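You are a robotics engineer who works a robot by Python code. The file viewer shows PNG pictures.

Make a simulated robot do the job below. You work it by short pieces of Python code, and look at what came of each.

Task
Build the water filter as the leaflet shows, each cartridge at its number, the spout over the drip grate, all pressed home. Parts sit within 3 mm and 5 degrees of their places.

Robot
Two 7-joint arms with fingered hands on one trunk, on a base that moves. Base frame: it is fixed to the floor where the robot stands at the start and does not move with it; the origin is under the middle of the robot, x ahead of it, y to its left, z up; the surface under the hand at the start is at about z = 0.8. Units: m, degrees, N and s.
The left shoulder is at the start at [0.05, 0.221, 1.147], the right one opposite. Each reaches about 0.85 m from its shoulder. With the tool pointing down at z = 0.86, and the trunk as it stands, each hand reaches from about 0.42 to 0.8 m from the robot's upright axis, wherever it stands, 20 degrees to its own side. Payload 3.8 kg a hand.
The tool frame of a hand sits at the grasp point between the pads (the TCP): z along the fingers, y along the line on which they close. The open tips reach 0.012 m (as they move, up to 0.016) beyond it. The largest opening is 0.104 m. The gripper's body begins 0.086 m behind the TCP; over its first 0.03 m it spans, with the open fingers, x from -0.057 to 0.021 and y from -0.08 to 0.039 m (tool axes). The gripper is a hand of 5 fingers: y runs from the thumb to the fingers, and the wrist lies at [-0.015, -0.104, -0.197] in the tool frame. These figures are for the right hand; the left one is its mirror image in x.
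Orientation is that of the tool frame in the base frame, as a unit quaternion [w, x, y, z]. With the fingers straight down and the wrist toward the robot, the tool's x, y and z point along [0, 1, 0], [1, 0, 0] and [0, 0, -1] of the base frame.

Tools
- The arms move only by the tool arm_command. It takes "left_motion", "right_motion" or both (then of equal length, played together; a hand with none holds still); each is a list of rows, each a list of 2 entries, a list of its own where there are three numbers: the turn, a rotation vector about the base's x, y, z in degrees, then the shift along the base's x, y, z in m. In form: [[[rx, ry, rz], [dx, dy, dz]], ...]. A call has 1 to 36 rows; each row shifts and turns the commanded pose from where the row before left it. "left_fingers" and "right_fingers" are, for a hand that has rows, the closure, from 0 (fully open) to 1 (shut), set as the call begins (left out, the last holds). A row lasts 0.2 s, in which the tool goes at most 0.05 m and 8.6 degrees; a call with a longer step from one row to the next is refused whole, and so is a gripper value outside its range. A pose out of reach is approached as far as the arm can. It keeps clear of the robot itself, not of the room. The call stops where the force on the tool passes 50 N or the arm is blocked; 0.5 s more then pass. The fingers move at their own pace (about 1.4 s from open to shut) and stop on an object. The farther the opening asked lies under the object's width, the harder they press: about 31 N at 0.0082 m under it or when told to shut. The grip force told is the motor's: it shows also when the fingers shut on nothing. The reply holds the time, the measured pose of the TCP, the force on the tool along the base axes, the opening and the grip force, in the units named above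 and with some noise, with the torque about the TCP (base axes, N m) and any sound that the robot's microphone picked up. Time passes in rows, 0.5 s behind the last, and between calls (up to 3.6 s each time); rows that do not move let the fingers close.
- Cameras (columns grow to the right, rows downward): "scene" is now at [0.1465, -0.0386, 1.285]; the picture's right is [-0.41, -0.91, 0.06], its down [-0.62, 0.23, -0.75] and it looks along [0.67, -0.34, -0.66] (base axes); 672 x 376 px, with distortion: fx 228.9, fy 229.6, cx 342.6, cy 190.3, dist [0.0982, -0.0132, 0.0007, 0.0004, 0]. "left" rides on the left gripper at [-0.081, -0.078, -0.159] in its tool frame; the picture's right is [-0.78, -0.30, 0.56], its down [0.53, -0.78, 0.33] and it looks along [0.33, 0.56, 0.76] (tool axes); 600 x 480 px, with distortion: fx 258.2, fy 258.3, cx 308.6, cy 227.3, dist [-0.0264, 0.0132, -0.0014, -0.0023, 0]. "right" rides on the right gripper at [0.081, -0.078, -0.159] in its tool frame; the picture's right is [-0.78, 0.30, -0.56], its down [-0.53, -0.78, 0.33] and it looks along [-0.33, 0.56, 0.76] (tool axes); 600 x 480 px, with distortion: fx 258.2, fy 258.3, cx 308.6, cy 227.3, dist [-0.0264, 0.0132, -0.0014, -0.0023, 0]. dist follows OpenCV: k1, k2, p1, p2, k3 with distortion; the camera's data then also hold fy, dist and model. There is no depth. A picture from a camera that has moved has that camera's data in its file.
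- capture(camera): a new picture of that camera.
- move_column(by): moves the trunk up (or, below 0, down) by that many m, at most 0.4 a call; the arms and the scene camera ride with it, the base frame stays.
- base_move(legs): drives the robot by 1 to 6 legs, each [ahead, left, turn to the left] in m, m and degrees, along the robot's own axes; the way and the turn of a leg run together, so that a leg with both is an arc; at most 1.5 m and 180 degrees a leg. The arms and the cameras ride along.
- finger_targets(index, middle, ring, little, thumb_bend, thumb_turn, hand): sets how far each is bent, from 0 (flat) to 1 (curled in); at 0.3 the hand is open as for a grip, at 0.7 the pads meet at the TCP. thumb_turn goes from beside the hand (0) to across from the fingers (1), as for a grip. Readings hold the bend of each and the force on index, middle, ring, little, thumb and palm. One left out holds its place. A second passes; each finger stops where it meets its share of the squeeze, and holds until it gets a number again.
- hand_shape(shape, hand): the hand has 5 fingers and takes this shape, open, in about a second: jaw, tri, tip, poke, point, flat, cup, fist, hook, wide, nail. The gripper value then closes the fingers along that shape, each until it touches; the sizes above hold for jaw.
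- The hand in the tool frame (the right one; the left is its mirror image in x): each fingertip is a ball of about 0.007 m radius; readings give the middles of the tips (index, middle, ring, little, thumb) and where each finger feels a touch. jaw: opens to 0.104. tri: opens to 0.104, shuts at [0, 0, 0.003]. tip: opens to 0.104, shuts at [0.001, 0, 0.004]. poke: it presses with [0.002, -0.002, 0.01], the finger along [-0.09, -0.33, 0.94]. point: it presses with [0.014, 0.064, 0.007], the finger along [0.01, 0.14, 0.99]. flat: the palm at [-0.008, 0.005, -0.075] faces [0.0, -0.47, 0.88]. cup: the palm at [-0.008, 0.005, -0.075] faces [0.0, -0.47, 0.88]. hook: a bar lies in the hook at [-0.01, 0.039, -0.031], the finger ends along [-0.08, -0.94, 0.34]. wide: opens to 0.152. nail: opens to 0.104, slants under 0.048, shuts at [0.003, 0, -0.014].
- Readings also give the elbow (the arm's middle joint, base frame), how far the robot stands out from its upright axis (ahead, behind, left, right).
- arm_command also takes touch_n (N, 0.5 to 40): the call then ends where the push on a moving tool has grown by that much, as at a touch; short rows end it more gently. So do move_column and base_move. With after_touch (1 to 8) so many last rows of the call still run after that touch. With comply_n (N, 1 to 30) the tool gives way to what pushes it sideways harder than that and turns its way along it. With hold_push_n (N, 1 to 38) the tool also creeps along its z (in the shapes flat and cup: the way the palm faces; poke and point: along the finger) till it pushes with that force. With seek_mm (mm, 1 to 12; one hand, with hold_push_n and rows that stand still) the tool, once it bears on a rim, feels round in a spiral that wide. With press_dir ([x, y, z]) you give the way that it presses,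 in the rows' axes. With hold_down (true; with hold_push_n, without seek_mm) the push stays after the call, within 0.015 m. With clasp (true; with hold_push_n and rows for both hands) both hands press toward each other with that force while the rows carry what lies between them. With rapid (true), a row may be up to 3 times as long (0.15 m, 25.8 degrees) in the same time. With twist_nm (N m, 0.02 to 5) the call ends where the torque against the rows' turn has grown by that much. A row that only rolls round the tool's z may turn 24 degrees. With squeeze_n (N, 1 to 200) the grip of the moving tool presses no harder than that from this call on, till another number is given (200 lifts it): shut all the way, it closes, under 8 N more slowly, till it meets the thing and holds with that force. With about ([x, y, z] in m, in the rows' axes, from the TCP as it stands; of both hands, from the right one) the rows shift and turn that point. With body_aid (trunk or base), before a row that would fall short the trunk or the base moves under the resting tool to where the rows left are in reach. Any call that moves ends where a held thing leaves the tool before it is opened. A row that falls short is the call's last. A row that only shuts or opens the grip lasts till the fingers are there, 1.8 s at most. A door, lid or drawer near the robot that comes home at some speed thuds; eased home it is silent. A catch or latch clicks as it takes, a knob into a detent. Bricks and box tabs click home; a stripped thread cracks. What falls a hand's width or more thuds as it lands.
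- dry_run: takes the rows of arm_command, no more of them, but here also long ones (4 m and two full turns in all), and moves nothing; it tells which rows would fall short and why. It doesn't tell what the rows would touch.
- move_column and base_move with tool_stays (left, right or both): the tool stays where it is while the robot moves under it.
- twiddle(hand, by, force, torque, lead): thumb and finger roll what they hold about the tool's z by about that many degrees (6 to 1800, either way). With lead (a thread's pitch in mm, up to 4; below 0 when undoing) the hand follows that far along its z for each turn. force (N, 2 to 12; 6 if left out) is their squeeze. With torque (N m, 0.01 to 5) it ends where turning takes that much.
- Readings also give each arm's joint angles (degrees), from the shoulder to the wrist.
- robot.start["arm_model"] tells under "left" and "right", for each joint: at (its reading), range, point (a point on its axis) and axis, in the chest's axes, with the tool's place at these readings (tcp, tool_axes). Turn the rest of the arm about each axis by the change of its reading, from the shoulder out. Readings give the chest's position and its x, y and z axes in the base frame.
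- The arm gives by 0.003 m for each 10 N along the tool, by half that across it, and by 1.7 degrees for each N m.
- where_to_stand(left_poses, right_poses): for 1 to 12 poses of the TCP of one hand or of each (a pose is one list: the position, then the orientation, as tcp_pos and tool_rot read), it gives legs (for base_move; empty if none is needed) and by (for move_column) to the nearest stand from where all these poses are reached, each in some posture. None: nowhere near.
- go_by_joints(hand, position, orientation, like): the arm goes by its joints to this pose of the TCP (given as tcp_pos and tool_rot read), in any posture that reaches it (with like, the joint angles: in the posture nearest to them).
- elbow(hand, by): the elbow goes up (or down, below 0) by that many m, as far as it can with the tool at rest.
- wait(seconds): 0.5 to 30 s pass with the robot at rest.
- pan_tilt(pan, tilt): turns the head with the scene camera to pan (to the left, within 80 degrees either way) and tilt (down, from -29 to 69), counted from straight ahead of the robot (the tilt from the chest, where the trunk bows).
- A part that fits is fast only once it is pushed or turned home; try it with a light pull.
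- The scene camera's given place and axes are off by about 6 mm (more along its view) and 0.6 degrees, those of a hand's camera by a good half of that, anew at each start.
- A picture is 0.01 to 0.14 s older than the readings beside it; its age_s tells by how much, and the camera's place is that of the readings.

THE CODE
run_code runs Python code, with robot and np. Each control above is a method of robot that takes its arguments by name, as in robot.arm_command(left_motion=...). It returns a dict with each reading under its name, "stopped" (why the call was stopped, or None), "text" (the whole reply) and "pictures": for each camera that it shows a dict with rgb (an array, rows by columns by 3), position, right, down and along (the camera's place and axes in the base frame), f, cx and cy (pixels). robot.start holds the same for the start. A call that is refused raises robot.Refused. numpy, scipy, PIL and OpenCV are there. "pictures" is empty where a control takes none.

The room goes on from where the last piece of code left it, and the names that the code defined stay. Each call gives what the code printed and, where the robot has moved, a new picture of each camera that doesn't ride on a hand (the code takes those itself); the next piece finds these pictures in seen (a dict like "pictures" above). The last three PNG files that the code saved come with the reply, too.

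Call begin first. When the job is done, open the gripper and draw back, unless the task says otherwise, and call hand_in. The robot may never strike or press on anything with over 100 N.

Request:
begin()

```text
The code runs in /workdir/runs/start0.
time_s: 0.0
left_tcp_pos: [0.4608, 0.1755, 1.1141]
left_tool_rot: [-0.001, 0.706, 0.708, 0.0]
left_contact_force: [-0.1, 0.0, -0.1]
left_moment: [-0.01, -0.03, -0.01]
left_gripper_width: 0.1037
left_finger_force: 0.0
left_shape: jaw
left_bend: [0.3, 0.3, 0.3, 0.3, 0.3, 0.97]
left_finger forces: [0.0, 0.0, 0.1, 0.1, 0.0, 0.0]
left_fingertips: [[-0.0053, 0.0576, 0.0035], [0.0116, 0.0592, 0.0036], [0.0287, 0.0601, 0.0003], [0.0427, 0.057, -0.019], [-0.0005, -0.0591, 0.0023]]
left_joint angles: [80.2, 48.0, -38.3, 123.3, 63.4, -111.3, 54.1]
left_elbow: [0.2621, 0.4259, 1.1055]
right_tcp_pos: [0.4454, -0.2207, 1.0406]
right_tool_rot: [0.001, 0.707, 0.707, 0.0]
right_contact_force: [0.1, 0.0, -0.5]
right_moment: [0.0, 0.04, -0.02]
right_gripper_width: 0.1034
right_finger_force: 0.1
right_shape: jaw
right_bend: [0.3, 0.3, 0.3, 0.3, 0.3, 0.97]
right_finger forces: [0.0, 0.0, 0.0, 0.1, 0.0, 0.0]
right_fingertips: [[0.0058, 0.0583, 0.0029], [-0.0103, 0.0589, 0.0042], [-0.028, 0.0589, 0.0005], [-0.043, 0.0566, -0.0193], [0.0003, -0.0581, 0.0013]]
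right_joint angles: [-4.5, 121.3, 25.0, 132.7, 85.8, -55.7, 63.7]
right_elbow: [0.1117, -0.4642, 1.297]
trunk travel left (down, up): [-0.225, 0.231]
robot x, y, heading: [-0.0003, 0.0023, 0.2]
stands out: [0.536, 0.321, 0.503, 0.543]
chest position: [0.0114, 0.0005, 1.1519]
chest axes: [[0.99, 0.0, -0.141], [0.0, 1.0, 0.0], [0.141, 0.0, 0.99]]
head pan, tilt: [-24.3, 33.7]
at 0 s; pictures: scene
```

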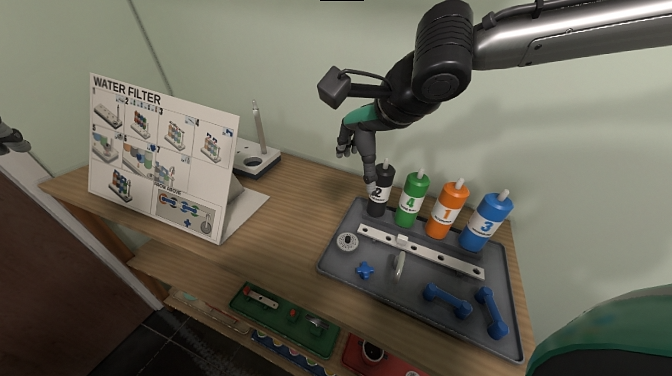

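```python
from PIL import Image
import cv2, json
print(robot.start.keys())
print(robot.start['arm_model'])
def save(p,name,scale=1,crop=None):
    im=Image.fromarray(p['rgb'])
    if crop: im=im.crop(crop)
    if scale!=1: im=im.resize((int(im.width*scale),int(im.height*scale)),Image.LANCZOS)
    im.save(name)
for c in ['left','right']:
    r=robot.capture(camera=c)
    p=r['pictures'][c]
    print({k:v for k,v in p.items() if k!='rgb'})
    save(p,c+'.png',1.5)
p=robot.start['pictures']['scene']
print({k:v for k,v in p.items() if k!='rgb'})
save(p,'s.png',5,(70,60,300,260))
```

```text
dict_keys(['stopped', 'text', 'time_s', 'left_tcp_pos', 'left_tool_rot', 'left_contact_force', 'left_moment', 'left_gripper_width', 'left_finger_force', 'left_shape', 'left_bend', 'left_finger forces', 'left_fingertips', 'left_joint angles', 'left_elbow', 'right_tcp_pos', 'right_tool_rot', 'right_contact_force', 'right_moment', 'right_gripper_width', 'right_finger_force', 'right_shape', 'right_bend', 'right_finger forces', 'right_fingertips', 'right_joint angles', 'right_elbow', 'trunk travel left (down, up)', 'robot x, y, heading', 'stands out', 'chest position', 'chest axes', 'head pan, tilt', 'pictures', 'arm_model'])
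{'left': {'at': [80.23, 47.97, -38.32, 123.28, 63.44, -111.28, 54.09], 'range': [[-66.0, 170.0], [-23.0, 147.0], [-147.0, 147.0], [2.0, 144.0], [-164.0, 164.0], [-115.0, 115.0], [-172.0, 172.0]], 'point': [[0.0397, 0.1521, 0.0002], [0.0397, 0.2211, 0.0002], [0.0975, 0.2862, -0.0097], [0.2497, 0.4258, -0.0124], [0.2891, 0.3582, 0.0636], [0.3178, 0.1899, 0.2071], [0.3568, 0.1899, 0.1683]], 'axis': [[0.0, -1.0, 0.0], [0.1695, 0.0, 0.9855], [-0.6598, -0.7428, 0.1135], [0.4692, -0.5252, -0.7099], [-0.1287, 0.7546, -0.6434], [-0.5716, -0.5866, -0.5737], [-0.7084, 0.0, 0.7058]], 'slides': [False, False, False, False, False, False, False], 'tcp': [0.449, 0.1749, 0.0266], 'tool_axes': [[-0.0001, 1.0, -0.0002], [0.99, 0.0001, 0.141], [0.141, -0.0002, -0.99]]}, 'right': {'at': [-4.46, 121.27, 25.01, 132.7, 85.77, -55.73, 63.68], 'range': [[-66.0, 170.0], [-23.0, 147.0], [-147.0, 147.0], [2.0, 144.0], [-164.0, 164.0], [-115.0, 115.0], [-172.0, 172.0]], 'point': [[0.0397, -0.1521, 0.0002], [0.0397, -0.2211, 0.0002], [0.0432, -0.296, 0.0456], [0.079, -0.4642, 0.1599], [0.1676, -0.4006, 0.1625], [0.3142, -0.2354, 0.1318], [0.3531, -0.2354, 0.093]], 'axis': [[0.0, -1.0, 0.0], [-0.997, 0.0, 0.0776], [0.0403, -0.8547, 0.5175], [-0.3614, 0.4704, 0.8051], [0.6573, 0.7409, -0.1378], [0.6328, -0.4433, 0.6348], [0.7083, 0.0003, -0.7059]], 'slides': [False, False, False, False, False, False, False], 'tcp': [0.4454, -0.2203, -0.0488], 'tool_axes': [[-0.0002, 1.0, 0.0002], [0.99, 0.0002, 0.1408], [0.1408, 0.0003, -0.99]]}}
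{'position': array([0.3808, 0.0928, 1.2726]), 'right': array([-0.2971, -0.7758, -0.5567]), 'down': array([-0.7768,  0.5354, -0.3315]), 'along': array([ 0.5552,  0.334 , -0.7617]), 'f': 258.2, 'cx': 308.6, 'cy': 227.3, 'fy': 258.3, 'dist': array([-0.0264,  0.0132, -0.0014, -0.0023,  0.    ]), 'model': 'radial', 'age_s': 0.031}
{'position': array([ 0.3673, -0.1382,  1.1993]), 'right': array([ 0.2953, -0.7767,  0.5564]), 'down': array([-0.7769, -0.5342, -0.3335]), 'along': array([ 0.5562, -0.3338, -0.7611]), 'f': 258.2, 'cx': 308.6, 'cy': 227.3, 'fy': 258.3, 'dist': array([-0.0264,  0.0132, -0.0014, -0.0023,  0.    ]), 'model': 'radial', 'age_s': 0.044}
{'position': array([ 0.1465, -0.0386,  1.285 ]), 'right': array([-0.4079, -0.9112,  0.0581]), 'down': array([-0.618 ,  0.2287, -0.7522]), 'along': array([ 0.6721, -0.3428, -0.6564]), 'f': 228.9, 'cx': 342.6, 'cy': 190.3, 'fy': 229.6, 'dist': array([ 0.0982, -0.0132,  0.0007,  0.0004,  0.    ]), 'model': 'radial', 'age_s': 0.034}
at 0 s; pictures: left.png, right.png, s.png
```

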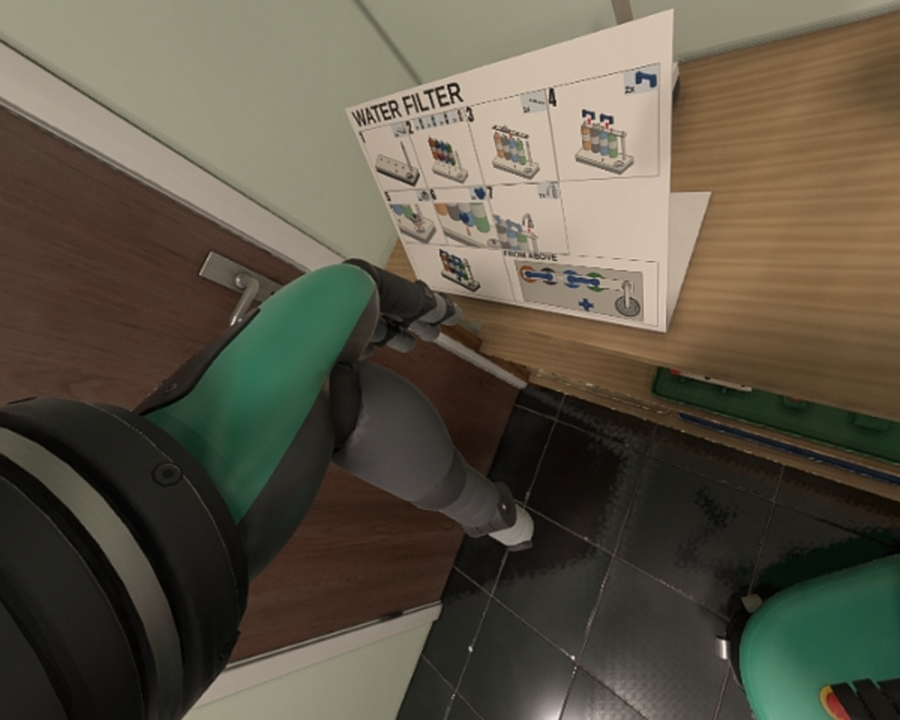

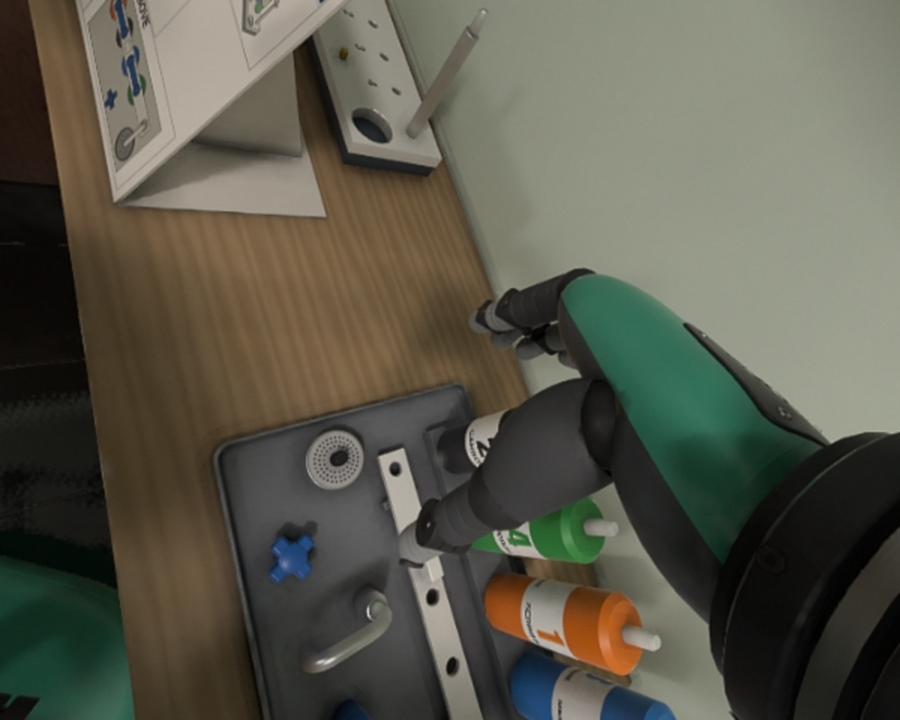

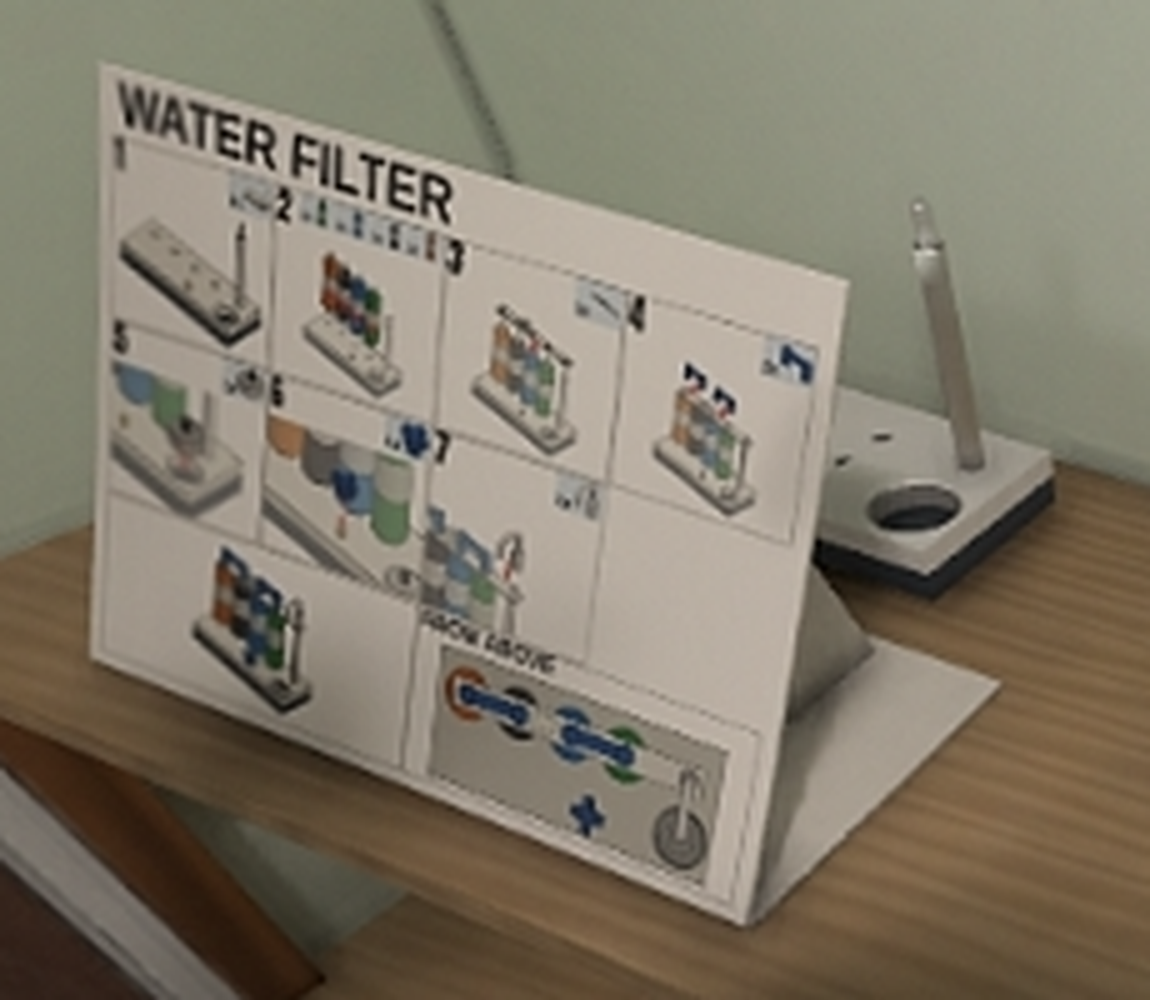

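```python
from scipy.spatial.transform import Rotation as Rot
np.set_printoptions(precision=4,suppress=True,linewidth=150)
def K(p): return np.array([[p['f'],0,p['cx']],[0,p.get('fy',p['f']),p['cy']],[0,0,1.]])
def Rc(p):
    R=np.array([p['right'],p['down'],p['along']]).T
    U,_,V=np.linalg.svd(R); return U@V
def ray(p,uv):
    n=cv2.undistortPointsIter(np.array([[uv]],float),K(p),np.array(p['dist'],float),None,None,(3,50,1e-9))[0,0]
    d=Rc(p)@np.array([n[0],n[1],1]); return d/np.linalg.norm(d)
def atz(p,uv,z):
    d=ray(p,uv); o=np.array(p['position']); return o+d*(z-o[2])/d[2]
def proj(p,X):
    X=np.atleast_2d(np.array(X,float)); Xc=(X-p['position'])@Rc(p)
    uv,_=cv2.projectPoints(Xc,np.zeros(3),np.zeros(3),K(p),np.array(p['dist'],float)); return uv[:,0]
def tri(obs):
    A=np.zeros((3,3));b=np.zeros(3)
    for p,uv in obs:
        d=ray(p,uv);M=np.eye(3)-np.outer(d,d);A+=M;b+=M@p['position']
    X=np.linalg.solve(A,b)
    return X,[np.round(proj(p,X)[0]-uv,1) for p,uv in obs]
S0=robot.start['pictures']['scene']
L0=robot.capture(camera='left')['pictures']['left']
R0=robot.capture(camera='right')['pictures']['right']
print('leaflet BR',tri([(S0,(70+745/5,60+925/5)),(L0,(667/1.5,332/1.5)),(R0,(115/1.5,203/1.5))]))
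print('leaflet TR',tri([(S0,(70+848/5,60+283/5)),(L0,(673/1.5,10/1.5))]))
print('leaflet TL',tri([(S0,(70+102/5,60+62/5)),(L0,(346/1.5,108/1.5))]))
print('foot',tri([(S0,(70+998/5,60+683/5)),(L0,(711/1.5,192/1.5)),(R0,(326/1.5,217/1.5))]))
print('riser top',tri([(S0,(70+920/5,60+200/5)),(R0,(484/1.5,10/1.5))]))
print('riser bot',tri([(S0,(70+972/5,60+465/5)),(R0,(413/1.5,133/1.5))]))
print('hole',tri([(S0,(70+915/5,60+508/5)),(R0,(371/1.5,125/1.5))]))
print('grate',tri([(S0,(347,241)),(R0,(335/1.5,458/1.5))]))
print('knob',tri([(S0,(365,269)),(R0,(291/1.5,558/1.5))]))
print('orange top',tri([(S0,(461,179)),(R0,(658/1.5,643/1.5))]))
print('green top',tri([(S0,(422,173)),(R0,(615/1.5,528/1.5))]))
for uv in [(38,183),(330,323),(520,365),(510,221),(317,267),(356,197),(88,192)]: print(uv,atz(S0,uv,0.8))
```

```text
leaflet BR (array([0.5632, 0.0578, 0.8048]), [array([ 3.9, -1.8]), array([-2.3,  2.8]), array([-2.5, -1.8])])
leaflet TR (array([ 0.6487, -0.0469,  1.0726]), [array([ 0.3, -1.2]), array([-0.4,  3.3])])
leaflet TL (array([0.865 , 0.2019, 1.0983]), [array([ 0.7, -1.9]), array([0.6, 2.8])])
foot (array([ 0.6929, -0.0812,  0.803 ]), [array([ 2.9, -1.3]), array([-2.,  2.]), array([-2.5, -1.5])])
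riser top (array([ 0.9178, -0.1016,  1.0027]), [array([-0. , -0.2]), array([-0.3,  0.4])])
riser bot (array([ 0.9602, -0.1036,  0.7869]), [array([0.2, 0.2]), array([ 0. , -0.4])])
hole (array([ 0.8736, -0.0551,  0.8127]), [array([0.4, 0.4]), array([ 0.1, -0.9])])
grate (array([ 0.4514, -0.2226,  0.81  ]), [array([ 1.8, -0.2]), array([-2.3, -2.2])])
knob (array([ 0.3637, -0.2253,  0.819 ]), [array([ 2.1, -0.4]), array([-2.9, -2.5])])
orange top (array([ 0.3904, -0.4404,  0.9999]), [array([ 1.7, -2.2]), array([-5.8, -1. ])])
green top (array([ 0.4521, -0.3976,  0.9866]), [array([ 2.5, -3.3]), array([-8.2, -0.8])])
(38, 183) [0.9586 0.4719 0.8   ]
(330, 323) [ 0.3024 -0.113   0.8   ]
(520, 365) [ 0.1247 -0.3923  0.8   ]
(510, 221) [ 0.3567 -0.6861  0.8   ]
(317, 267) [ 0.4197 -0.1273  0.8   ]
(356, 197) [ 0.5994 -0.3184  0.8   ]
(88, 192) [0.8773 0.3592 0.8   ]
at 0 s; pictures: none, as the robot has not moved
```

```python
for uv in [(440,610),(525,385),(397,718)]: print(uv,atz(L0,np.array(uv)/1.5,0))
ims=[]
P={}
for pan,tilt in [(15,25),(60,45),(-65,45),(0,65)]:
    robot.pan_tilt(pan=pan,tilt=tilt)
    p=robot.capture(camera='scene')['pictures']['scene']; P[(pan,tilt)]=p
    ims.append(p['rgb'])
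Image.fromarray(np.vstack([np.hstack(ims[:2]),np.hstack(ims[2:])])).save('a.png')
```

```text
(440, 610) [0.4156 1.0927 0.    ]
(525, 385) [0.9805 0.4797 0.    ]
(397, 718) [0.1724 1.3668 0.    ]
at 7 s; pictures: scene, a.png
```

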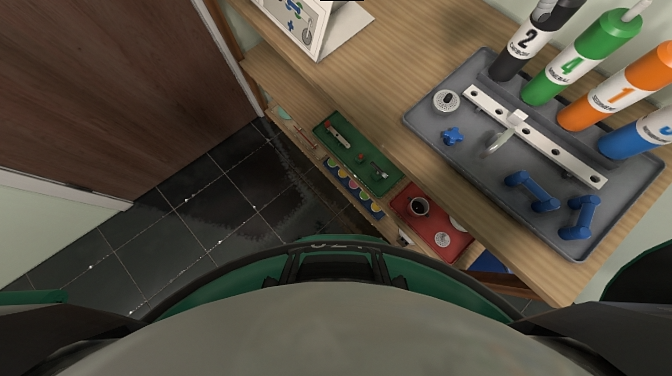

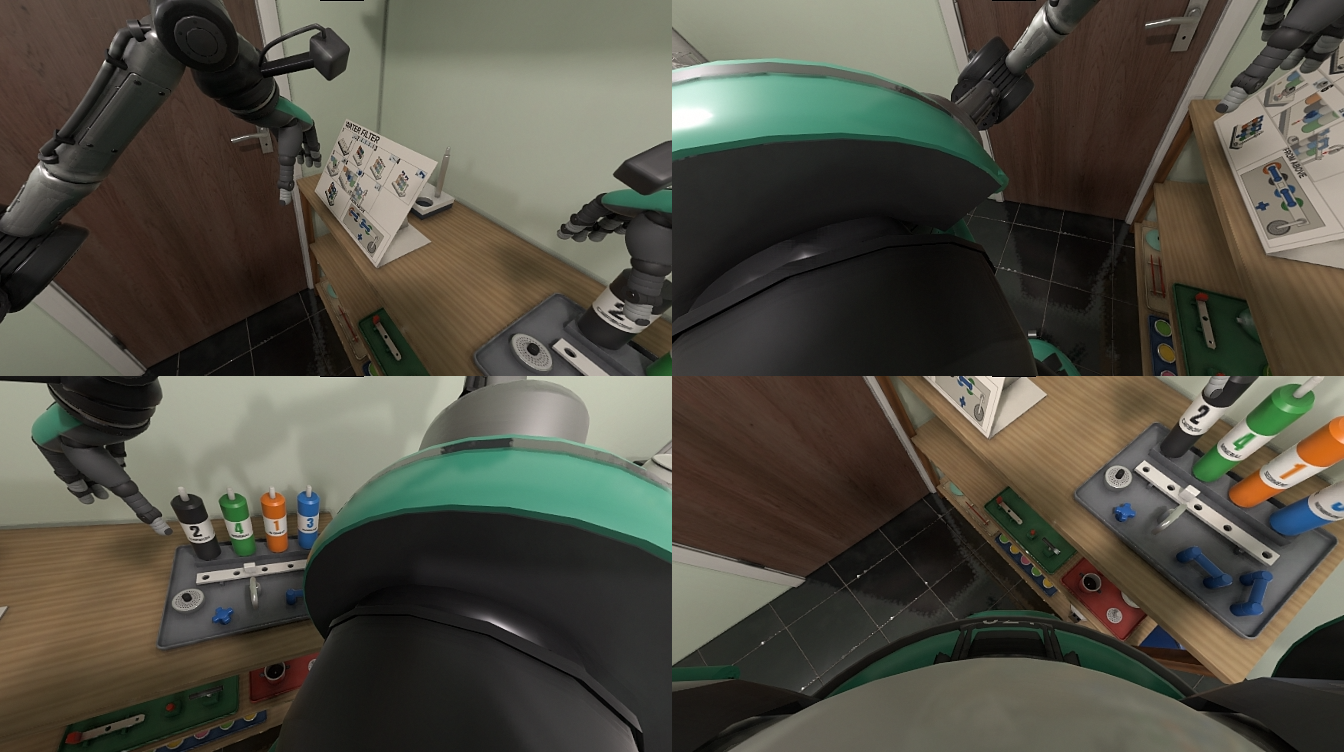

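```python
def q2R(q): return Rot.from_quat([q[1],q[2],q[3],q[0]]).as_matrix()
def R2q(R):
    q=Rot.from_matrix(R).as_quat(); return [float(q[3]),float(q[0]),float(q[1]),float(q[2])]
ST={'r':robot.start}
def upd(r):
    if 'left_tcp_pos' in r: ST['r']=r
    if r.get('stopped'): print('STOPPED:',r['stopped'])
    return r
def pose(h,r=None):
    r=r or ST['r']; return np.array(r[h+'_tcp_pos']),q2R(r[h+'_tool_rot'])
def show(h,r=None):
    r=r or ST['r']
    print(h,'t',r['time_s'],'pos',r[h+'_tcp_pos'],'rot',r[h+'_tool_rot'],'F',r[h+'_contact_force'],'M',r[h+'_moment'],'w',r[h+'_gripper_width'],'gf',r[h+'_finger_force'],'ff',r[h+'_finger forces'])
def rows_to(p0,R0_,p1,R1,step=0.04,astep=7.5,n=None):
    rv=Rot.from_matrix(R1@R0_.T).as_rotvec(degrees=True); d=np.array(p1)-p0
    if n is None: n=max(1,int(np.ceil(np.linalg.norm(d)/step)),int(np.ceil(np.linalg.norm(rv)/astep)))
    return [[(rv/n).tolist(),(d/n).tolist()] for _ in range(n)]
def cmd(h,rows,fingers=None,**kw):
    a={h+'_motion':rows}
    if fingers is not None: a[h+'_fingers']=fingers
    return upd(robot.arm_command(**a,**kw))
def goto(h,p=None,R=None,step=0.04,astep=7.5,fingers=None,**kw):
    p0,R0_=pose(h)
    if p is None: p=p0
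    if R is None: R=R0_
    rows=rows_to(p0,R0_,p,R,step,astep)
    for i in range(0,len(rows),36):
        r=cmd(h,rows[i:i+36],fingers,**kw)
        if r.get('stopped'): break
    p1,R1=pose(h)
    e=np.linalg.norm(p1-p); ea=np.degrees(Rot.from_matrix(R1@R.T).magnitude())
    if e>0.003 or ea>1.5: print('goto err',p1-p,round(ea,1))
    return r
def cap(c):
    r=robot.capture(camera=c); upd(r); p=dict(r['pictures'][c]); p['r']={k:v for k,v in r.items() if k!='pictures'}; return p
r=robot.capture(camera='scene'); print(r.keys()); print(r['text'])
r=upd(robot.move_column(by=0.2)); print(r['text'])
ims=[]
for pan,tilt in [(80,10),(-80,10),(80,35),(-45,50)]:
    robot.pan_tilt(pan=pan,tilt=tilt)
    p=cap('scene'); P[(pan,tilt)]=p
    ims.append(p['rgb'])
Image.fromarray(np.vstack([np.hstack(ims[:2]),np.hstack(ims[2:])])).save('a.png')
L1=cap('left');R1=cap('right')
Image.fromarray(np.hstack([L1['rgb'],R1['rgb']])).save('b.png')
```

```text
dict_keys(['stopped', 'text', 'taken', 'pictures'])
taken
time_s: 10.2
left_tcp_pos: [0.4605, 0.174, 1.3147]
left_tool_rot: [-0.002, 0.706, 0.708, 0.0]
left_contact_force: [0.7, 0.3, 0.6]
left_moment: [0.04, 0.0, -0.02]
left_gripper_width: 0.1037
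left_finger_force: 0.0
left_shape: jaw
left_bend: [0.3, 0.3, 0.3, 0.3, 0.3, 0.97]
left_finger forces: [0.0, 0.0, 0.0, 0.0, 0.1, 0.0]
left_fingertips: [[-0.0053, 0.0576, 0.0035], [0.0116, 0.0592, 0.0036], [0.0287, 0.0601, 0.0003], [0.0427, 0.057, -0.019], [-0.0005, -0.0591, 0.0023]]
left_joint angles: [67.4, 40.3, -34.1, 115.9, 53.7, -112.5, 46.3]
left_elbow: [0.2344, 0.3967, 1.2853]
right_tcp_pos: [0.4456, -0.2205, 1.2391]
right_tool_rot: [-0.001, 0.707, 0.707, -0.001]
right_contact_force: [-0.5, 0.1, 0.6]
right_moment: [0.0, -0.03, 0.01]
right_gripper_width: 0.1034
right_finger_force: 0.1
right_shape: jaw
right_bend: [0.3, 0.3, 0.3, 0.3, 0.3, 0.97]
right_finger forces: [0.0, 0.0, 0.0, 0.0, 0.0, 0.0]
right_fingertips: [[0.0058, 0.0583, 0.0029], [-0.0103, 0.0589, 0.0042], [-0.028, 0.0589, 0.0005], [-0.043, 0.0566, -0.0193], [0.0003, -0.0581, 0.0013]]
right_joint angles: [-19.6, 128.2, 26.7, 124.8, 87.3, -49.7, 62.5]
right_elbow: [0.1011, -0.4416, 1.5242]
trunk travel left (down, up): [-0.425, 0.031]
robot x, y, heading: [-0.0003, 0.0023, 0.2]
stands out: [0.536, 0.321, 0.475, 0.522]
chest position: [-0.0294, -0.0011, 1.3542]
chest axes: [[1.0, 0.0, -0.0041], [0.0, 1.0, 0.0001], [0.0041, -0.0001, 1.0]]
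head pan, tilt: [0.0, 65.1]
at 20 s; pictures: scene, a.png, b.png
```

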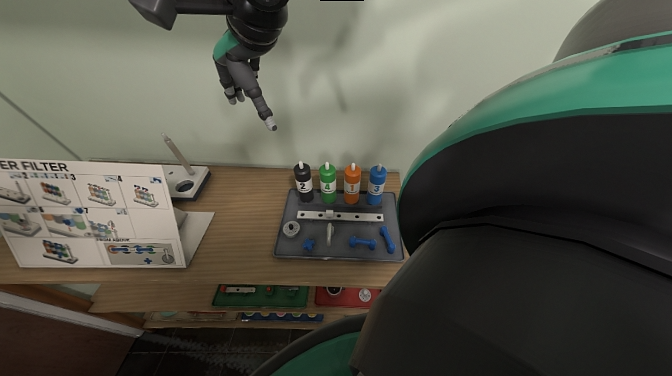

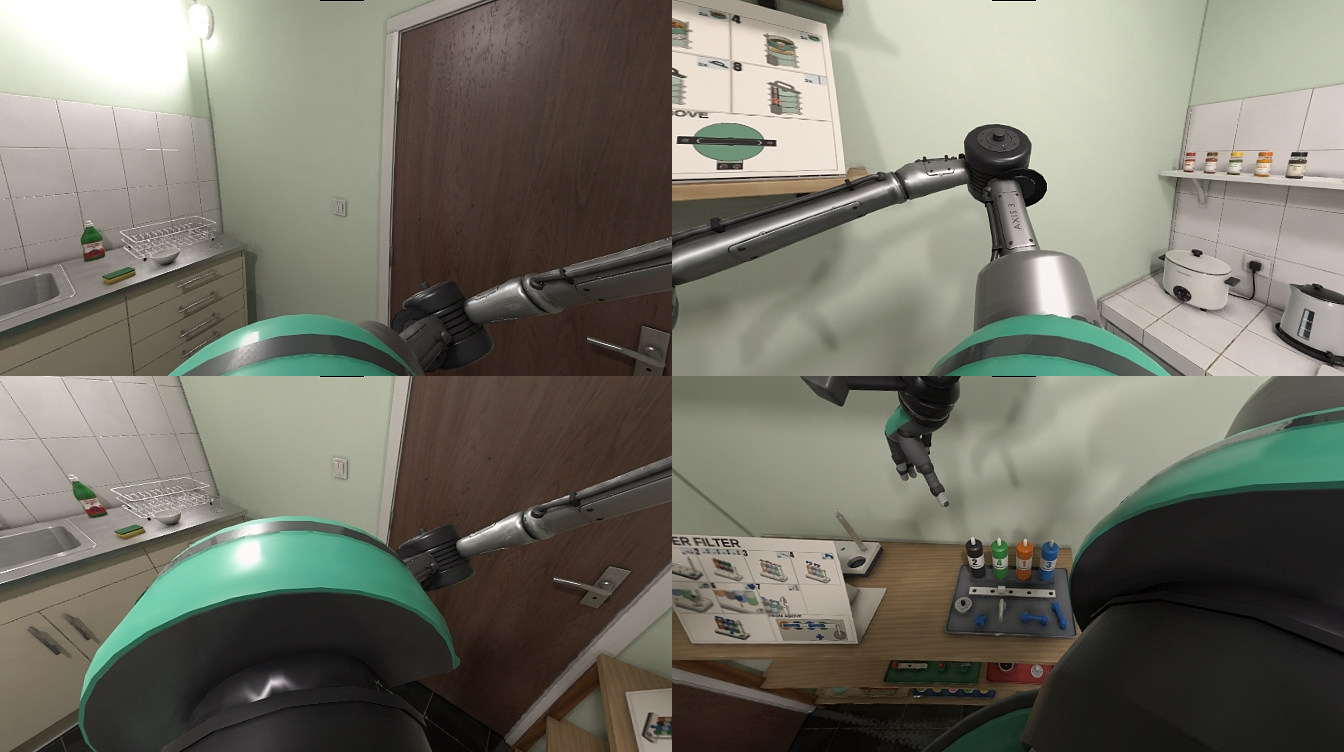

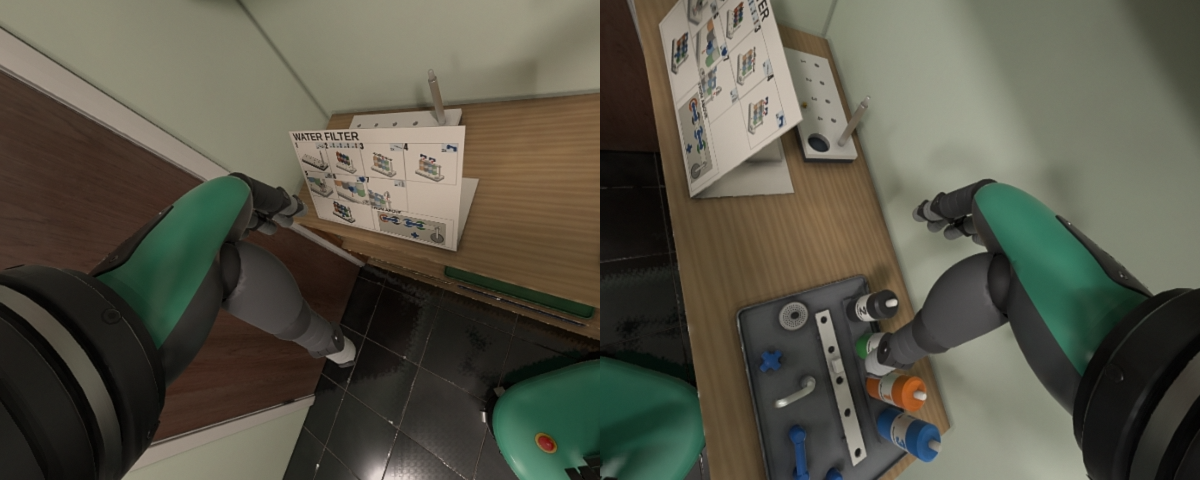

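```python
ims=[]
for pan,tilt in [(-45,0),(-10,0),(-45,25),(20,40)]:
    upd(robot.pan_tilt(pan=pan,tilt=tilt))
    p=cap('scene'); P[(pan,tilt)]=p
    ims.append(p['rgb'])
Image.fromarray(np.vstack([np.hstack(ims[:2]),np.hstack(ims[2:])])).save('a.png')
th=np.radians(42); U=np.array([np.cos(th),np.sin(th),0]); V=np.array([np.sin(th),-np.cos(th),0]); Z=np.array([0,0,1.])
def uv_(X): return np.array([X@U,X@V,X[2]])
for uv in [(493,425),(500,390),(540,368),(598,361),(484,417)]:
    print(uv,[atz(L1,uv,z) for z in (0.15,0.3)])
for uv in [(360,264),(597,342),(300,222),(597,305),(330,115),(597,93)]: print(uv,uv_(atz(L1,uv,0.8)),uv_(atz(L1,uv,0)))
```

```text
(493, 425) [array([0.131 , 0.2643, 0.15  ]), array([0.1593, 0.2448, 0.3   ])]
(500, 390) [array([0.22  , 0.1782, 0.15  ]), array([0.2383, 0.1684, 0.3   ])]
(540, 368) [array([0.2454, 0.0209, 0.15  ]), array([0.2608, 0.0289, 0.3   ])]
(598, 361) [array([ 0.2183, -0.1347,  0.15  ]), array([ 0.2367, -0.1091,  0.3   ])]
(484, 417) [array([0.1589, 0.2784, 0.15  ]), array([0.1841, 0.2573, 0.3   ])]
(360, 264) [0.6803 0.2351 0.8   ] [1.0783 0.2922 0.    ]
(597, 342) [0.2117 0.2469 0.8   ] [0.054  0.3179 0.    ]
(300, 222) [0.9551 0.3031 0.8   ] [1.6789 0.4408 0.    ]
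(597, 305) [0.2217 0.309  0.8   ] [0.076  0.4537 0.    ]
(330, 115) [1.0278 0.7484 0.8   ] [1.8378 1.4142 0.    ]
(597, 93) [0.2979 0.7579 0.8   ] [0.2425 1.4349 0.    ]
at 26 s; pictures: scene, a.png
```

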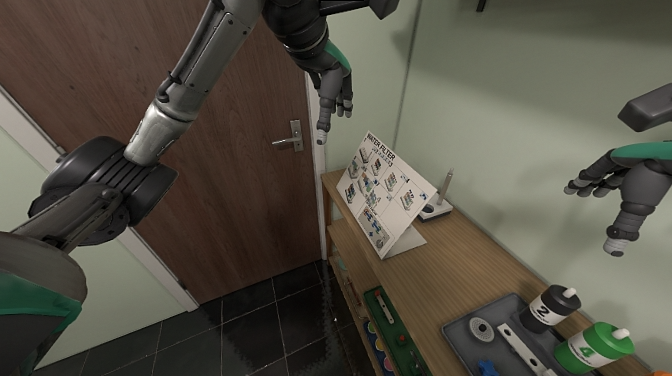

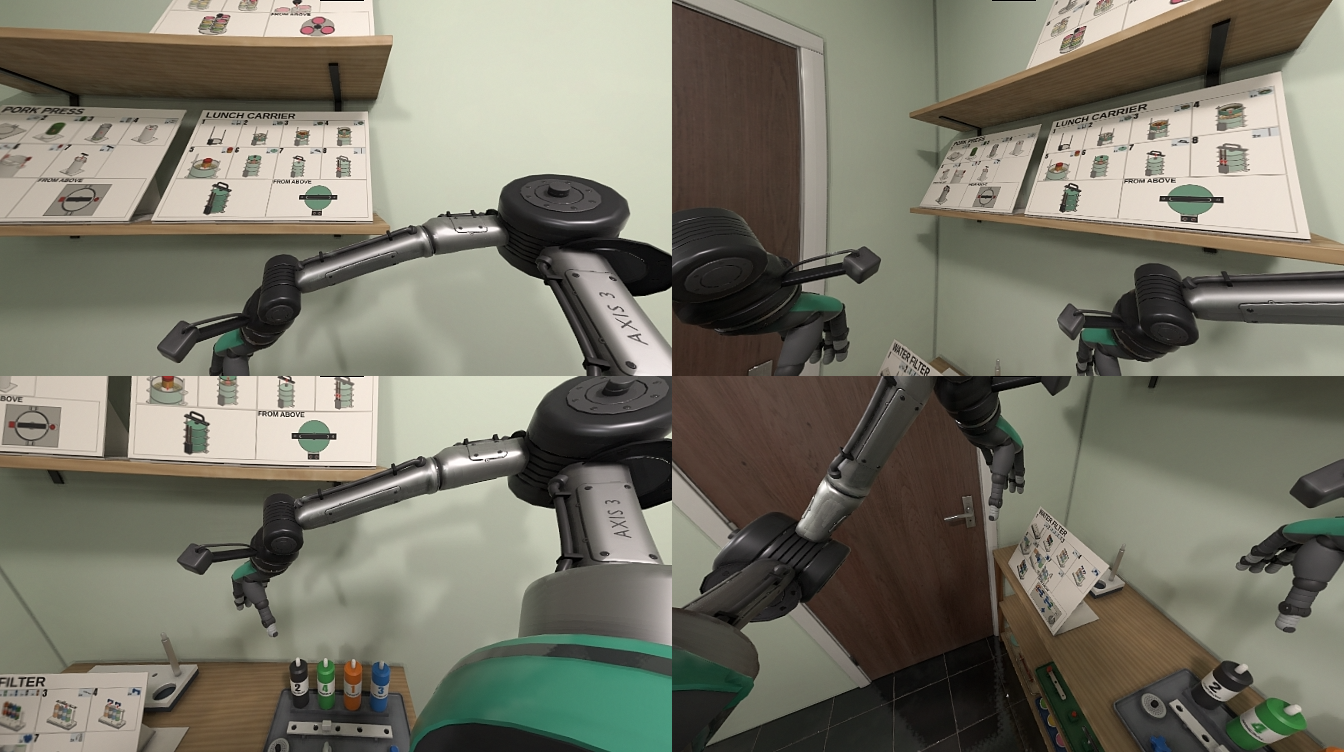

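```python
def atplane(p,uv,n,c):
    d=ray(p,uv); o=np.array(p['position']); return o+d*(c-o@n)/(d@n)
p=P[(-45,0)]; print(p['position'],uv_(p['position']))
b=uv_(atplane(p,(378,97),V,0.755)); print('upper back corner',b)
print('upper front',uv_(atplane(p,(391,45),U,b[0])),uv_(atz(p,(391,45),b[2])))
print('lower front',uv_(atplane(p,(388,234),U,b[0])))
p=P[(-45,25)]
print('bracket',uv_(atplane(p,(57,484-376),V,0.75)),uv_(atplane(p,(340,484-376),V,0.75)))
p=P[(-10,0)]
print('bracket',uv_(atplane(p,(1209-672,252),V,0.75)),uv_(atplane(p,(975-672,222),V,0.75)))
print('left front corners',uv_(atz(p,(910-672,116),b[2])))
for u in (0.95,1.0): print(uv_(atplane(p,(910-672,212),U,u)))
p=P[(-45,50)]
for uv in [(165,135),(185,185),(303,163),(378,164),(275,260),(405,262),(400,175),(185,267),(163,167)]: print(uv,uv_(atz(p,uv,0.8)))
```

```text
[ 0.07   -0.0678  1.561 ] [0.0067 0.0972 1.561 ]
upper back corner [-0.0567  0.755   1.8203]
upper front [-0.0567  0.5299  1.8211] [-0.0565  0.5285  1.8203]
lower front [-0.0567  0.5425  1.4766]
bracket [0.7878 0.75   1.4292] [0.0474 0.75   1.454 ]
bracket [0.054  0.75   1.4265] [0.8042 0.75   1.4213]
left front corners [0.8674 0.5049 1.8203]
[0.95   0.5454 1.4723]
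[1.     0.5717 1.4673]
(165, 135) [0.8513 0.9239 0.8   ]
(185, 185) [0.6287 0.6383 0.8   ]
(303, 163) [0.2105 0.7864 0.8   ]
(378, 164) [-0.1082  0.7984  0.8   ]
(275, 260) [0.2243 0.36   0.8   ]
(405, 262) [-0.1693  0.3753  0.8   ]
(400, 175) [-0.1941  0.7388  0.8   ]
(185, 267) [0.4754 0.3318 0.8   ]
(163, 167) [0.7544 0.7258 0.8   ]
at 26 s; pictures: none, as the robot has not moved
```

```python
def W(u,v,z): return u*U+v*V+z*Z
def basepose():
    x,y,h=ST['r']['robot x, y, heading']; return np.array([x,y,0]),h
def drive(u,v,heading=None,**kw):
    p,h=basepose(); d=W(u,v,0)-p; c,s=np.cos(np.radians(h)),np.sin(np.radians(h))
    legs=[[float(c*d[0]+s*d[1]),float(-s*d[0]+c*d[1]),0.]]
    if np.linalg.norm(d)<0.003: legs=[]
    if heading is not None and abs(heading-h)>0.3: legs.append([0,0,float(heading-h)])
    r=upd(robot.base_move(legs=legs,**kw)); p,h=basepose(); print('base at',uv_(p),h); return r
drive(0.3,-0.15,-48.)
upd(robot.move_column(by=-0.1))
upd(robot.pan_tilt(pan=0,tilt=35))
print(ST['r']['text'])
L2=cap('left');R2=cap('right')
Image.fromarray(np.hstack([L2['rgb'],R2['rgb']])).save('b.png')
```

```text
base at [ 0.2978 -0.1457  0.    ] -48.2
time_s: 33.8
left_tcp_pos: [0.5615, 0.0863, 1.2159]
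left_tool_rot: [0.0, 0.934, 0.358, 0.0]
left_contact_force: [0.0, -1.4, -0.2]
left_moment: [0.05, 0.0, 0.02]
left_gripper_width: 0.1037
left_finger_force: 0.0
left_shape: jaw
left_bend: [0.3, 0.3, 0.3, 0.3, 0.3, 0.97]
left_finger forces: [0.0, 0.0, 0.0, 0.1, 0.1, 0.1]
left_fingertips: [[-0.0053, 0.0576, 0.0035], [0.0116, 0.0592, 0.0036], [0.0287, 0.0601, 0.0003], [0.0427, 0.057, -0.019], [-0.0005, -0.0591, 0.0023]]
left_joint angles: [68.6, 39.7, -31.9, 118.3, 53.7, -115.0, 46.8]
left_elbow: [0.5835, 0.3936, 1.1821]
right_tcp_pos: [0.2575, -0.1668, 1.1415]
right_tool_rot: [-0.001, 0.934, 0.358, -0.001]
right_contact_force: [0.2, 0.3, 0.2]
right_moment: [0.01, 0.01, 0.05]
right_gripper_width: 0.1034
right_finger_force: 0.0
right_shape: jaw
right_bend: [0.3, 0.3, 0.3, 0.3, 0.3, 0.97]
right_finger forces: [0.0, 0.0, 0.0, 0.0, 0.0, 0.0]
right_fingertips: [[0.0058, 0.0583, 0.0029], [-0.0103, 0.0589, 0.0042], [-0.028, 0.0589, 0.0005], [-0.043, 0.0566, -0.0193], [0.0003, -0.0581, 0.0013]]
right_joint angles: [-14.9, 126.2, 26.2, 127.4, 86.7, -51.4, 63.1]
right_elbow: [-0.1411, -0.0655, 1.4204]
trunk travel left (down, up): [-0.323, 0.133]
robot x, y, heading: [0.1238, 0.3075, -48.1]
stands out: [0.536, 0.376, 0.473, 0.528]
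chest position: [0.1107, 0.3228, 1.2541]
chest axes: [[0.6679, -0.7427, -0.0471], [0.7436, 0.6687, 0.0], [0.0315, -0.0351, 0.9989]]
head pan, tilt: [0.1, 34.9]
at 34 s; pictures: scene, b.png
```

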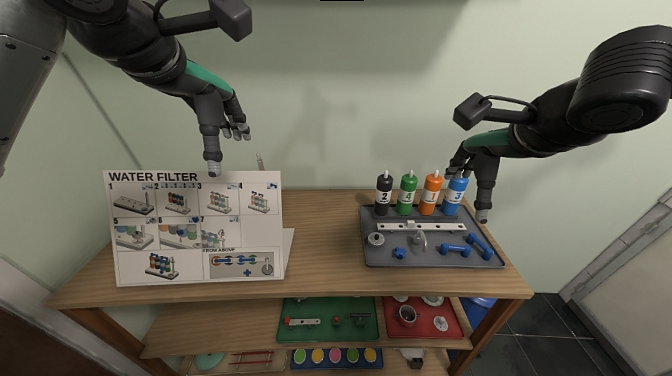

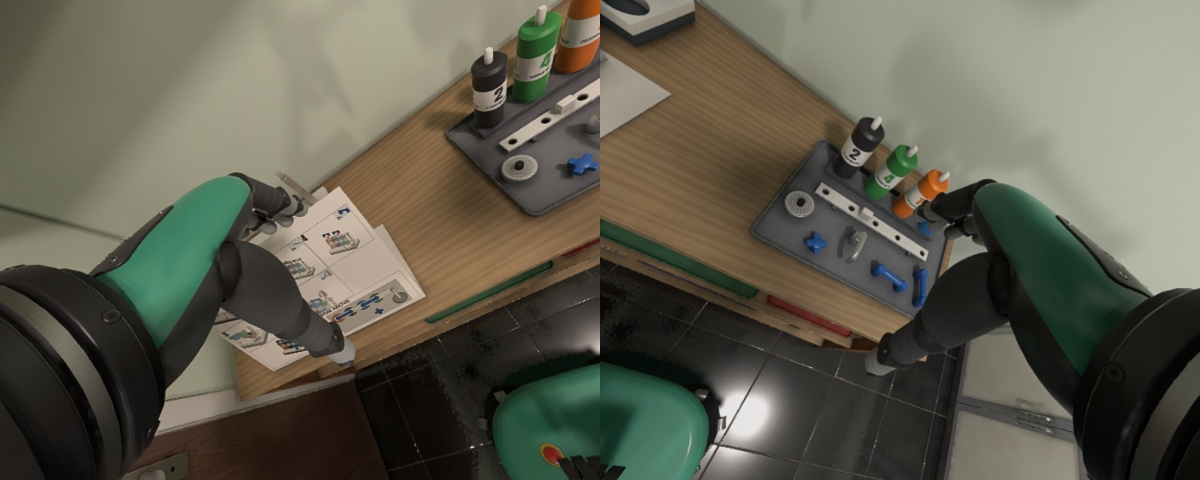

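```python
AM=robot.start['arm_model']
from scipy.optimize import least_squares
def chest(r=None):
    r=r or ST['r']; return np.array(r['chest position']),np.array(r['chest axes']).T
def fk(h,q,ch=None):
    m=AM[h]; T=np.eye(4); pts=[]
    for i in range(7):
        a=np.array(m['axis'][i]); a=a/np.linalg.norm(a); p=np.array(m['point'][i])
        pts.append(T[:3,:3]@p+T[:3,3])
        R=Rot.from_rotvec(a*np.radians(q[i]-m['at'][i])).as_matrix()
        Ti=np.eye(4);Ti[:3,:3]=R;Ti[:3,3]=p-R@p; T=T@Ti
    pos=T[:3,:3]@np.array(m['tcp'])+T[:3,3]; R=T[:3,:3]@np.array(m['tool_axes']).T
    c,A=ch or chest()
    return c+A@pos,A@R,np.array([c+A@p for p in pts])
for h in ['left','right']:
    p,R,pts=fk(h,ST['r'][h+'_joint angles']); p0,R0_=pose(h)
    print(p-p0,np.degrees(Rot.from_matrix(R@R0_.T).magnitude()),pts[3],ST['r'][h+'_elbow'])
    print([R0_.T@(x-p0) for x in pts[5:]])
# table frame
TF=np.array([U,V,Z]).T   # NB left-handed (u left, v ahead)
CAM={}
for h,p,r in [('left',L2,ST['r']),('right',R2,ST['r'])]:
    t,R=pose(h,r); CAM[h]=(R.T@(p['position']-t),R.T@Rc(p)); print(CAM[h])
print(robot.dry_run(right_motion=[[[0,0,0],(0.3*U+0.1*Z).tolist()]])['text'])
```

```text
[-0.0028  0.0001 -0.0002] 0.1763664821252036 [0.5815 0.391  1.1796] [0.5835, 0.3936, 1.1821]
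[array([ 0.0128, -0.1058, -0.1973]), array([ 0.0128, -0.0728, -0.1532])]
[-0.0018 -0.0002  0.    ] 0.07174253770799767 [-0.1428 -0.0669  1.4189] [-0.1411, -0.0655, 1.4204]
[array([-0.0167, -0.1056, -0.1973]), array([-0.0167, -0.0725, -0.1534])]
(array([-0.0833, -0.0786, -0.1587]), array([[-0.7771,  0.5337,  0.3336],
       [-0.2964, -0.7779,  0.554 ],
       [ 0.5552,  0.3317,  0.7627]]))
(array([ 0.0811, -0.0782, -0.1585]), array([[-0.776 , -0.5364, -0.3317],
       [ 0.2982, -0.7755,  0.5565],
       [-0.5557,  0.3329,  0.7618]]))
right hand would fall short: row 1 (row 1: joint 2 at its end (1 is at the shoulder); short by 0.112 m and 0.0 degrees; another posture of the arm reaches the last pose; with body_aid the robot looks for a place from which the rows are in reach)
right fingertips at the last pose, as now bent (base frame): [[0.523, -0.006, 1.238], [0.511, -0.018, 1.237], [0.498, -0.029, 1.241], [0.486, -0.038, 1.26], [0.44, 0.077, 1.239]]
at 34 s; pictures: scene
```

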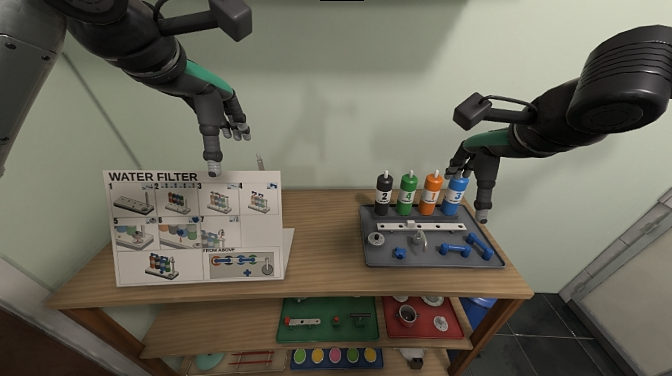

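```python
TF=np.array([V,U,Z]).T  # table frame: x toward wall, y left
def B(*p): return TF@np.array(p if len(p)==3 else p[0],float)
def T(p): return TF.T@np.array(p,float)
RD=np.array([[0,1,0],[1,0,0],[0,0,-1.]]).T
def rz(a): return Rot.from_euler('z',a,degrees=True).as_matrix()
def ry(a): return Rot.from_euler('y',a,degrees=True).as_matrix()
def rx(a): return Rot.from_euler('x',a,degrees=True).as_matrix()
def RT(yaw=0,pitch=0,roll=0):  # pitch>0: fingers swing forward ; roll>0: fingers swing to the left
    return TF@rz(yaw)@rx(roll)@ry(-pitch)@RD
def sd_box(P,c,hs,R=np.eye(3)):
    q=np.abs((P-c)@R)-hs; return np.linalg.norm(np.maximum(q,0),axis=1)+np.minimum(q.max(1),0)
def aabb(lo,hi): lo=np.array(lo);hi=np.array(hi); return ((lo+hi)/2,(hi-lo)/2,np.eye(3))
ENV={'table':aabb([0.29,-0.22,0],[0.76,1.03,0.8]),'wall':aabb([0.755,-2,0],[1,2,3]),'lwall':aabb([-2,1.0,0],[1,2,3]),
 'shelf':aabb([0.525,-0.07,1.465],[0.76,0.97,2]),'brk1':aabb([0.6,0.035,1.41],[0.76,0.065,1.5]),'brk2':aabb([0.6,0.78,1.41],[0.76,0.82,1.5]),
 'leaf':(np.array([0.385,0.635,0.94]),np.array([0.005,0.185,0.152]),ry(21)),
 'prop':aabb([0.38,0.5,0.8],[0.5,0.78,0.92]),
 'carts':aabb([0.6,-0.1,0.8],[0.67,0.2,1.0])}
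def seg(a,b,r,n): return [(np.array(a)+(np.array(b)-np.array(a))*t,r) for t in np.linspace(0,1,n)]
def hand_spheres(h,open_=0.104):
    s=[];y=open_/2+0.007
    for x,z in [(0.006,0.003),(-0.011,0.004),(-0.028,0),(-0.043,-0.019)]:
        s+=seg((x,y,z),(x*1.05,0.02+y*0.72,-0.04),0.009,4)+seg((x*1.05,0.02+y*0.72,-0.04),(x,0.028,-0.088),0.012,4)
    s+=seg((0,-y,0.002),(0.003,-0.02-y*0.55,-0.05),0.011,4)+seg((0.003,-0.02-y*0.55,-0.05),(0,-0.05,-0.1),0.02,4)
    for x in (-0.035,0.): s+=seg((x,0.018,-0.098),(x*0.5-0.008,-0.055,-0.135),0.024,4)
    s+=[(np.array([-0.015,-0.075,-0.155]),0.045),(np.array([-0.015,-0.104,-0.197]),0.06),(np.array([0.085,-0.085,-0.17]),0.033)]
    s+=seg((0.085,-0.085,-0.17),(0,-0.09,-0.17),0.015,4)
    P=np.array([a for a,_ in s]); r=np.array([b for _,b in s])
    if h=='left': P[:,0]*=-1
    return P,r
def clearance(h,pos,R,pts=None,open_=0.104,skip=()):
    P,r=hand_spheres(h,open_); P=pos+P@R.T; nh=len(P)
    if pts is not None:
        s=seg(pts[1],pts[3],0.05,6)+[(pts[3],0.08)]+seg(pts[3],pts[5],0.042,12)
        P=np.vstack([P,[a for a,_ in s]]); r=np.r_[r,[b for _,b in s]]
    Pt=P@TF; out={}
    for k,(c,hs,Rb) in ENV.items():
        if k in skip: continue
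        d=sd_box(Pt,c,hs,Rb)-r; i=d.argmin(); out[k]=(round(float(d[i]),3),'hand%d'%i if i<nh else 'arm%d'%(i-nh))
    return sorted(out.items(),key=lambda kv:kv[1][0])[:3]
def ik(h,pos,R,q0=None,ch=None,w=1e-4):
    q0=np.array(q0 if q0 is not None else ST['r'][h+'_joint angles'],float); rg=np.array(AM[h]['range'])
    def f(q):
        p,Rq,_=fk(h,q,ch); return np.r_[(p-pos),0.2*Rot.from_matrix(Rq@R.T).as_rotvec(),w*np.radians(q-q0)*10]
    s=least_squares(f,np.clip(q0,rg[:,0]+.01,rg[:,1]-.01),bounds=(rg[:,0],rg[:,1]),x_scale=50)
    return s.x,np.linalg.norm(s.fun[:6])
def check(h,pos,R,open_=0.104,n=4,skip=(),dry=True):
    p0,R0_=pose(h); q=ST['r'][h+'_joint angles']; rv=Rot.from_matrix(R@R0_.T).as_rotvec()
    for t in np.linspace(0,1,n+1)[1:]:
        p=p0+(pos-p0)*t; Rt=Rot.from_rotvec(rv*t).as_matrix()@R0_
        q,e=ik(h,p,Rt,q); pts=fk(h,q)[2]
        print(' %.2f'%t,np.round(q),'e%.3f'%e,'elb',T(pts[3]).round(2),clearance(h,p,Rt,pts,open_,skip))
    if dry: print(robot.dry_run(**{h+'_motion':rows_to(p0,R0_,pos,R,0.05,8)[:36]})['text'].split('\n')[0])
def tcp_for_cam(h,cpos,R): return cpos-R@CAM[h][0]
R=RT(10,10); p=tcp_for_cam('left',B(0.13,0.66,1.12),R); print(T(p)); check('left',p,R)
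```

```text
[0.2189 0.7603 0.9774]
 0.25 [  46.   56.  -18.  130.   55. -103.   44.] e0.000 elb [0.01 0.76 1.15] [('leaf', (0.104, 'hand8')), ('lwall', (0.162, 'arm6')), ('prop', (0.228, 'hand8'))]
 0.50 [  9.  51.  14. 136.  46. -96.  30.] e0.000 elb [-0.08  0.75  1.08] [('leaf', (0.099, 'hand0')), ('lwall', (0.169, 'arm6')), ('prop', (0.178, 'hand8'))]
 0.75 [-12.  38.  32. 135.  41. -84.  14.] e0.000 elb [-0.16  0.71  1.03] [('leaf', (0.101, 'hand0')), ('prop', (0.136, 'hand0')), ('lwall', (0.208, 'arm6'))]
 1.00 [-23.  29.  41. 128.  44. -71.  -0.] e0.000 elb [-0.21  0.68  1.02] [('leaf', (0.102, 'hand0')), ('prop', (0.112, 'hand0')), ('lwall', (0.174, 'hand28'))]
every row is in reach
at 34 s; pictures: scene
```

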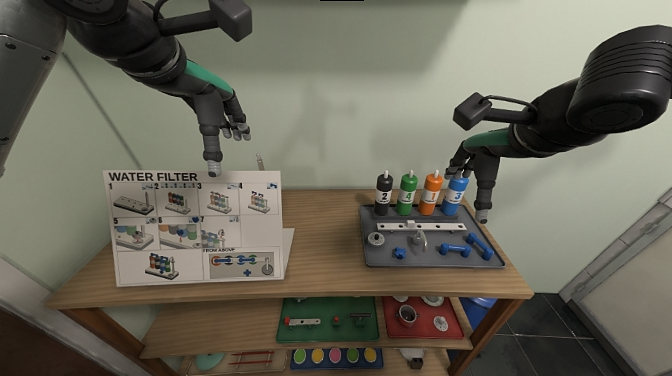

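```python
R=RT(10,10); p=tcp_for_cam('left',B(0.17,0.67,1.11),R)
goto('left',p,R); show('left'); print(ST['r']['left_joint angles'],T(ST['r']['left_elbow']))
def capn(c,n=4):
    ps=[cap(c) for _ in range(n)]; p=ps[-1]; p['rgb']=np.mean([q['rgb'].astype(float) for q in ps],0).round().astype(np.uint8)
    p['st']=ST['r']; p['cam']=c
    for k in ('position','right','down','along'): p[k]=np.mean([q[k] for q in ps],0)
    return p
def warp(p,o,ex,ey,w,h,s):
    # picture of the plane through o (top-left) with axes ex,ey ; s m per px
    xs,ys=np.meshgrid(np.arange(w),np.arange(h)); X=o+xs[...,None]*s*ex+ys[...,None]*s*ey
    uv=proj(p,X.reshape(-1,3)).reshape(h,w,2).astype(np.float32)
    return cv2.remap(p['rgb'],uv[...,0],uv[...,1],cv2.INTER_LANCZOS4)
L3=capn('left'); save(L3,'l.png',1.5)
dn=-B(np.sin(np.radians(21)),0,np.cos(np.radians(21)))
Image.fromarray(warp(L3,B(0.44,0.84,1.09),-U,dn,1400,1100,0.0003)).save('leaf.png')
```

```text
left t 37.0 pos [0.7448, 0.323, 0.9672] rot [0.076, 0.896, 0.436, 0.038] F [0.4, 0.6, -0.2] M [-0.04, -0.01, 0.02] w 0.1037 gf 0.0 ff [0.1, 0.0, 0.0, 0.0, 0.0, 0.0]
[-27.4, 46.0, 35.2, 120.8, 46.1, -59.5, 12.7] [-0.1992  0.7441  1.0772]
at 37 s; pictures: scene, l.png, leaf.png
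```

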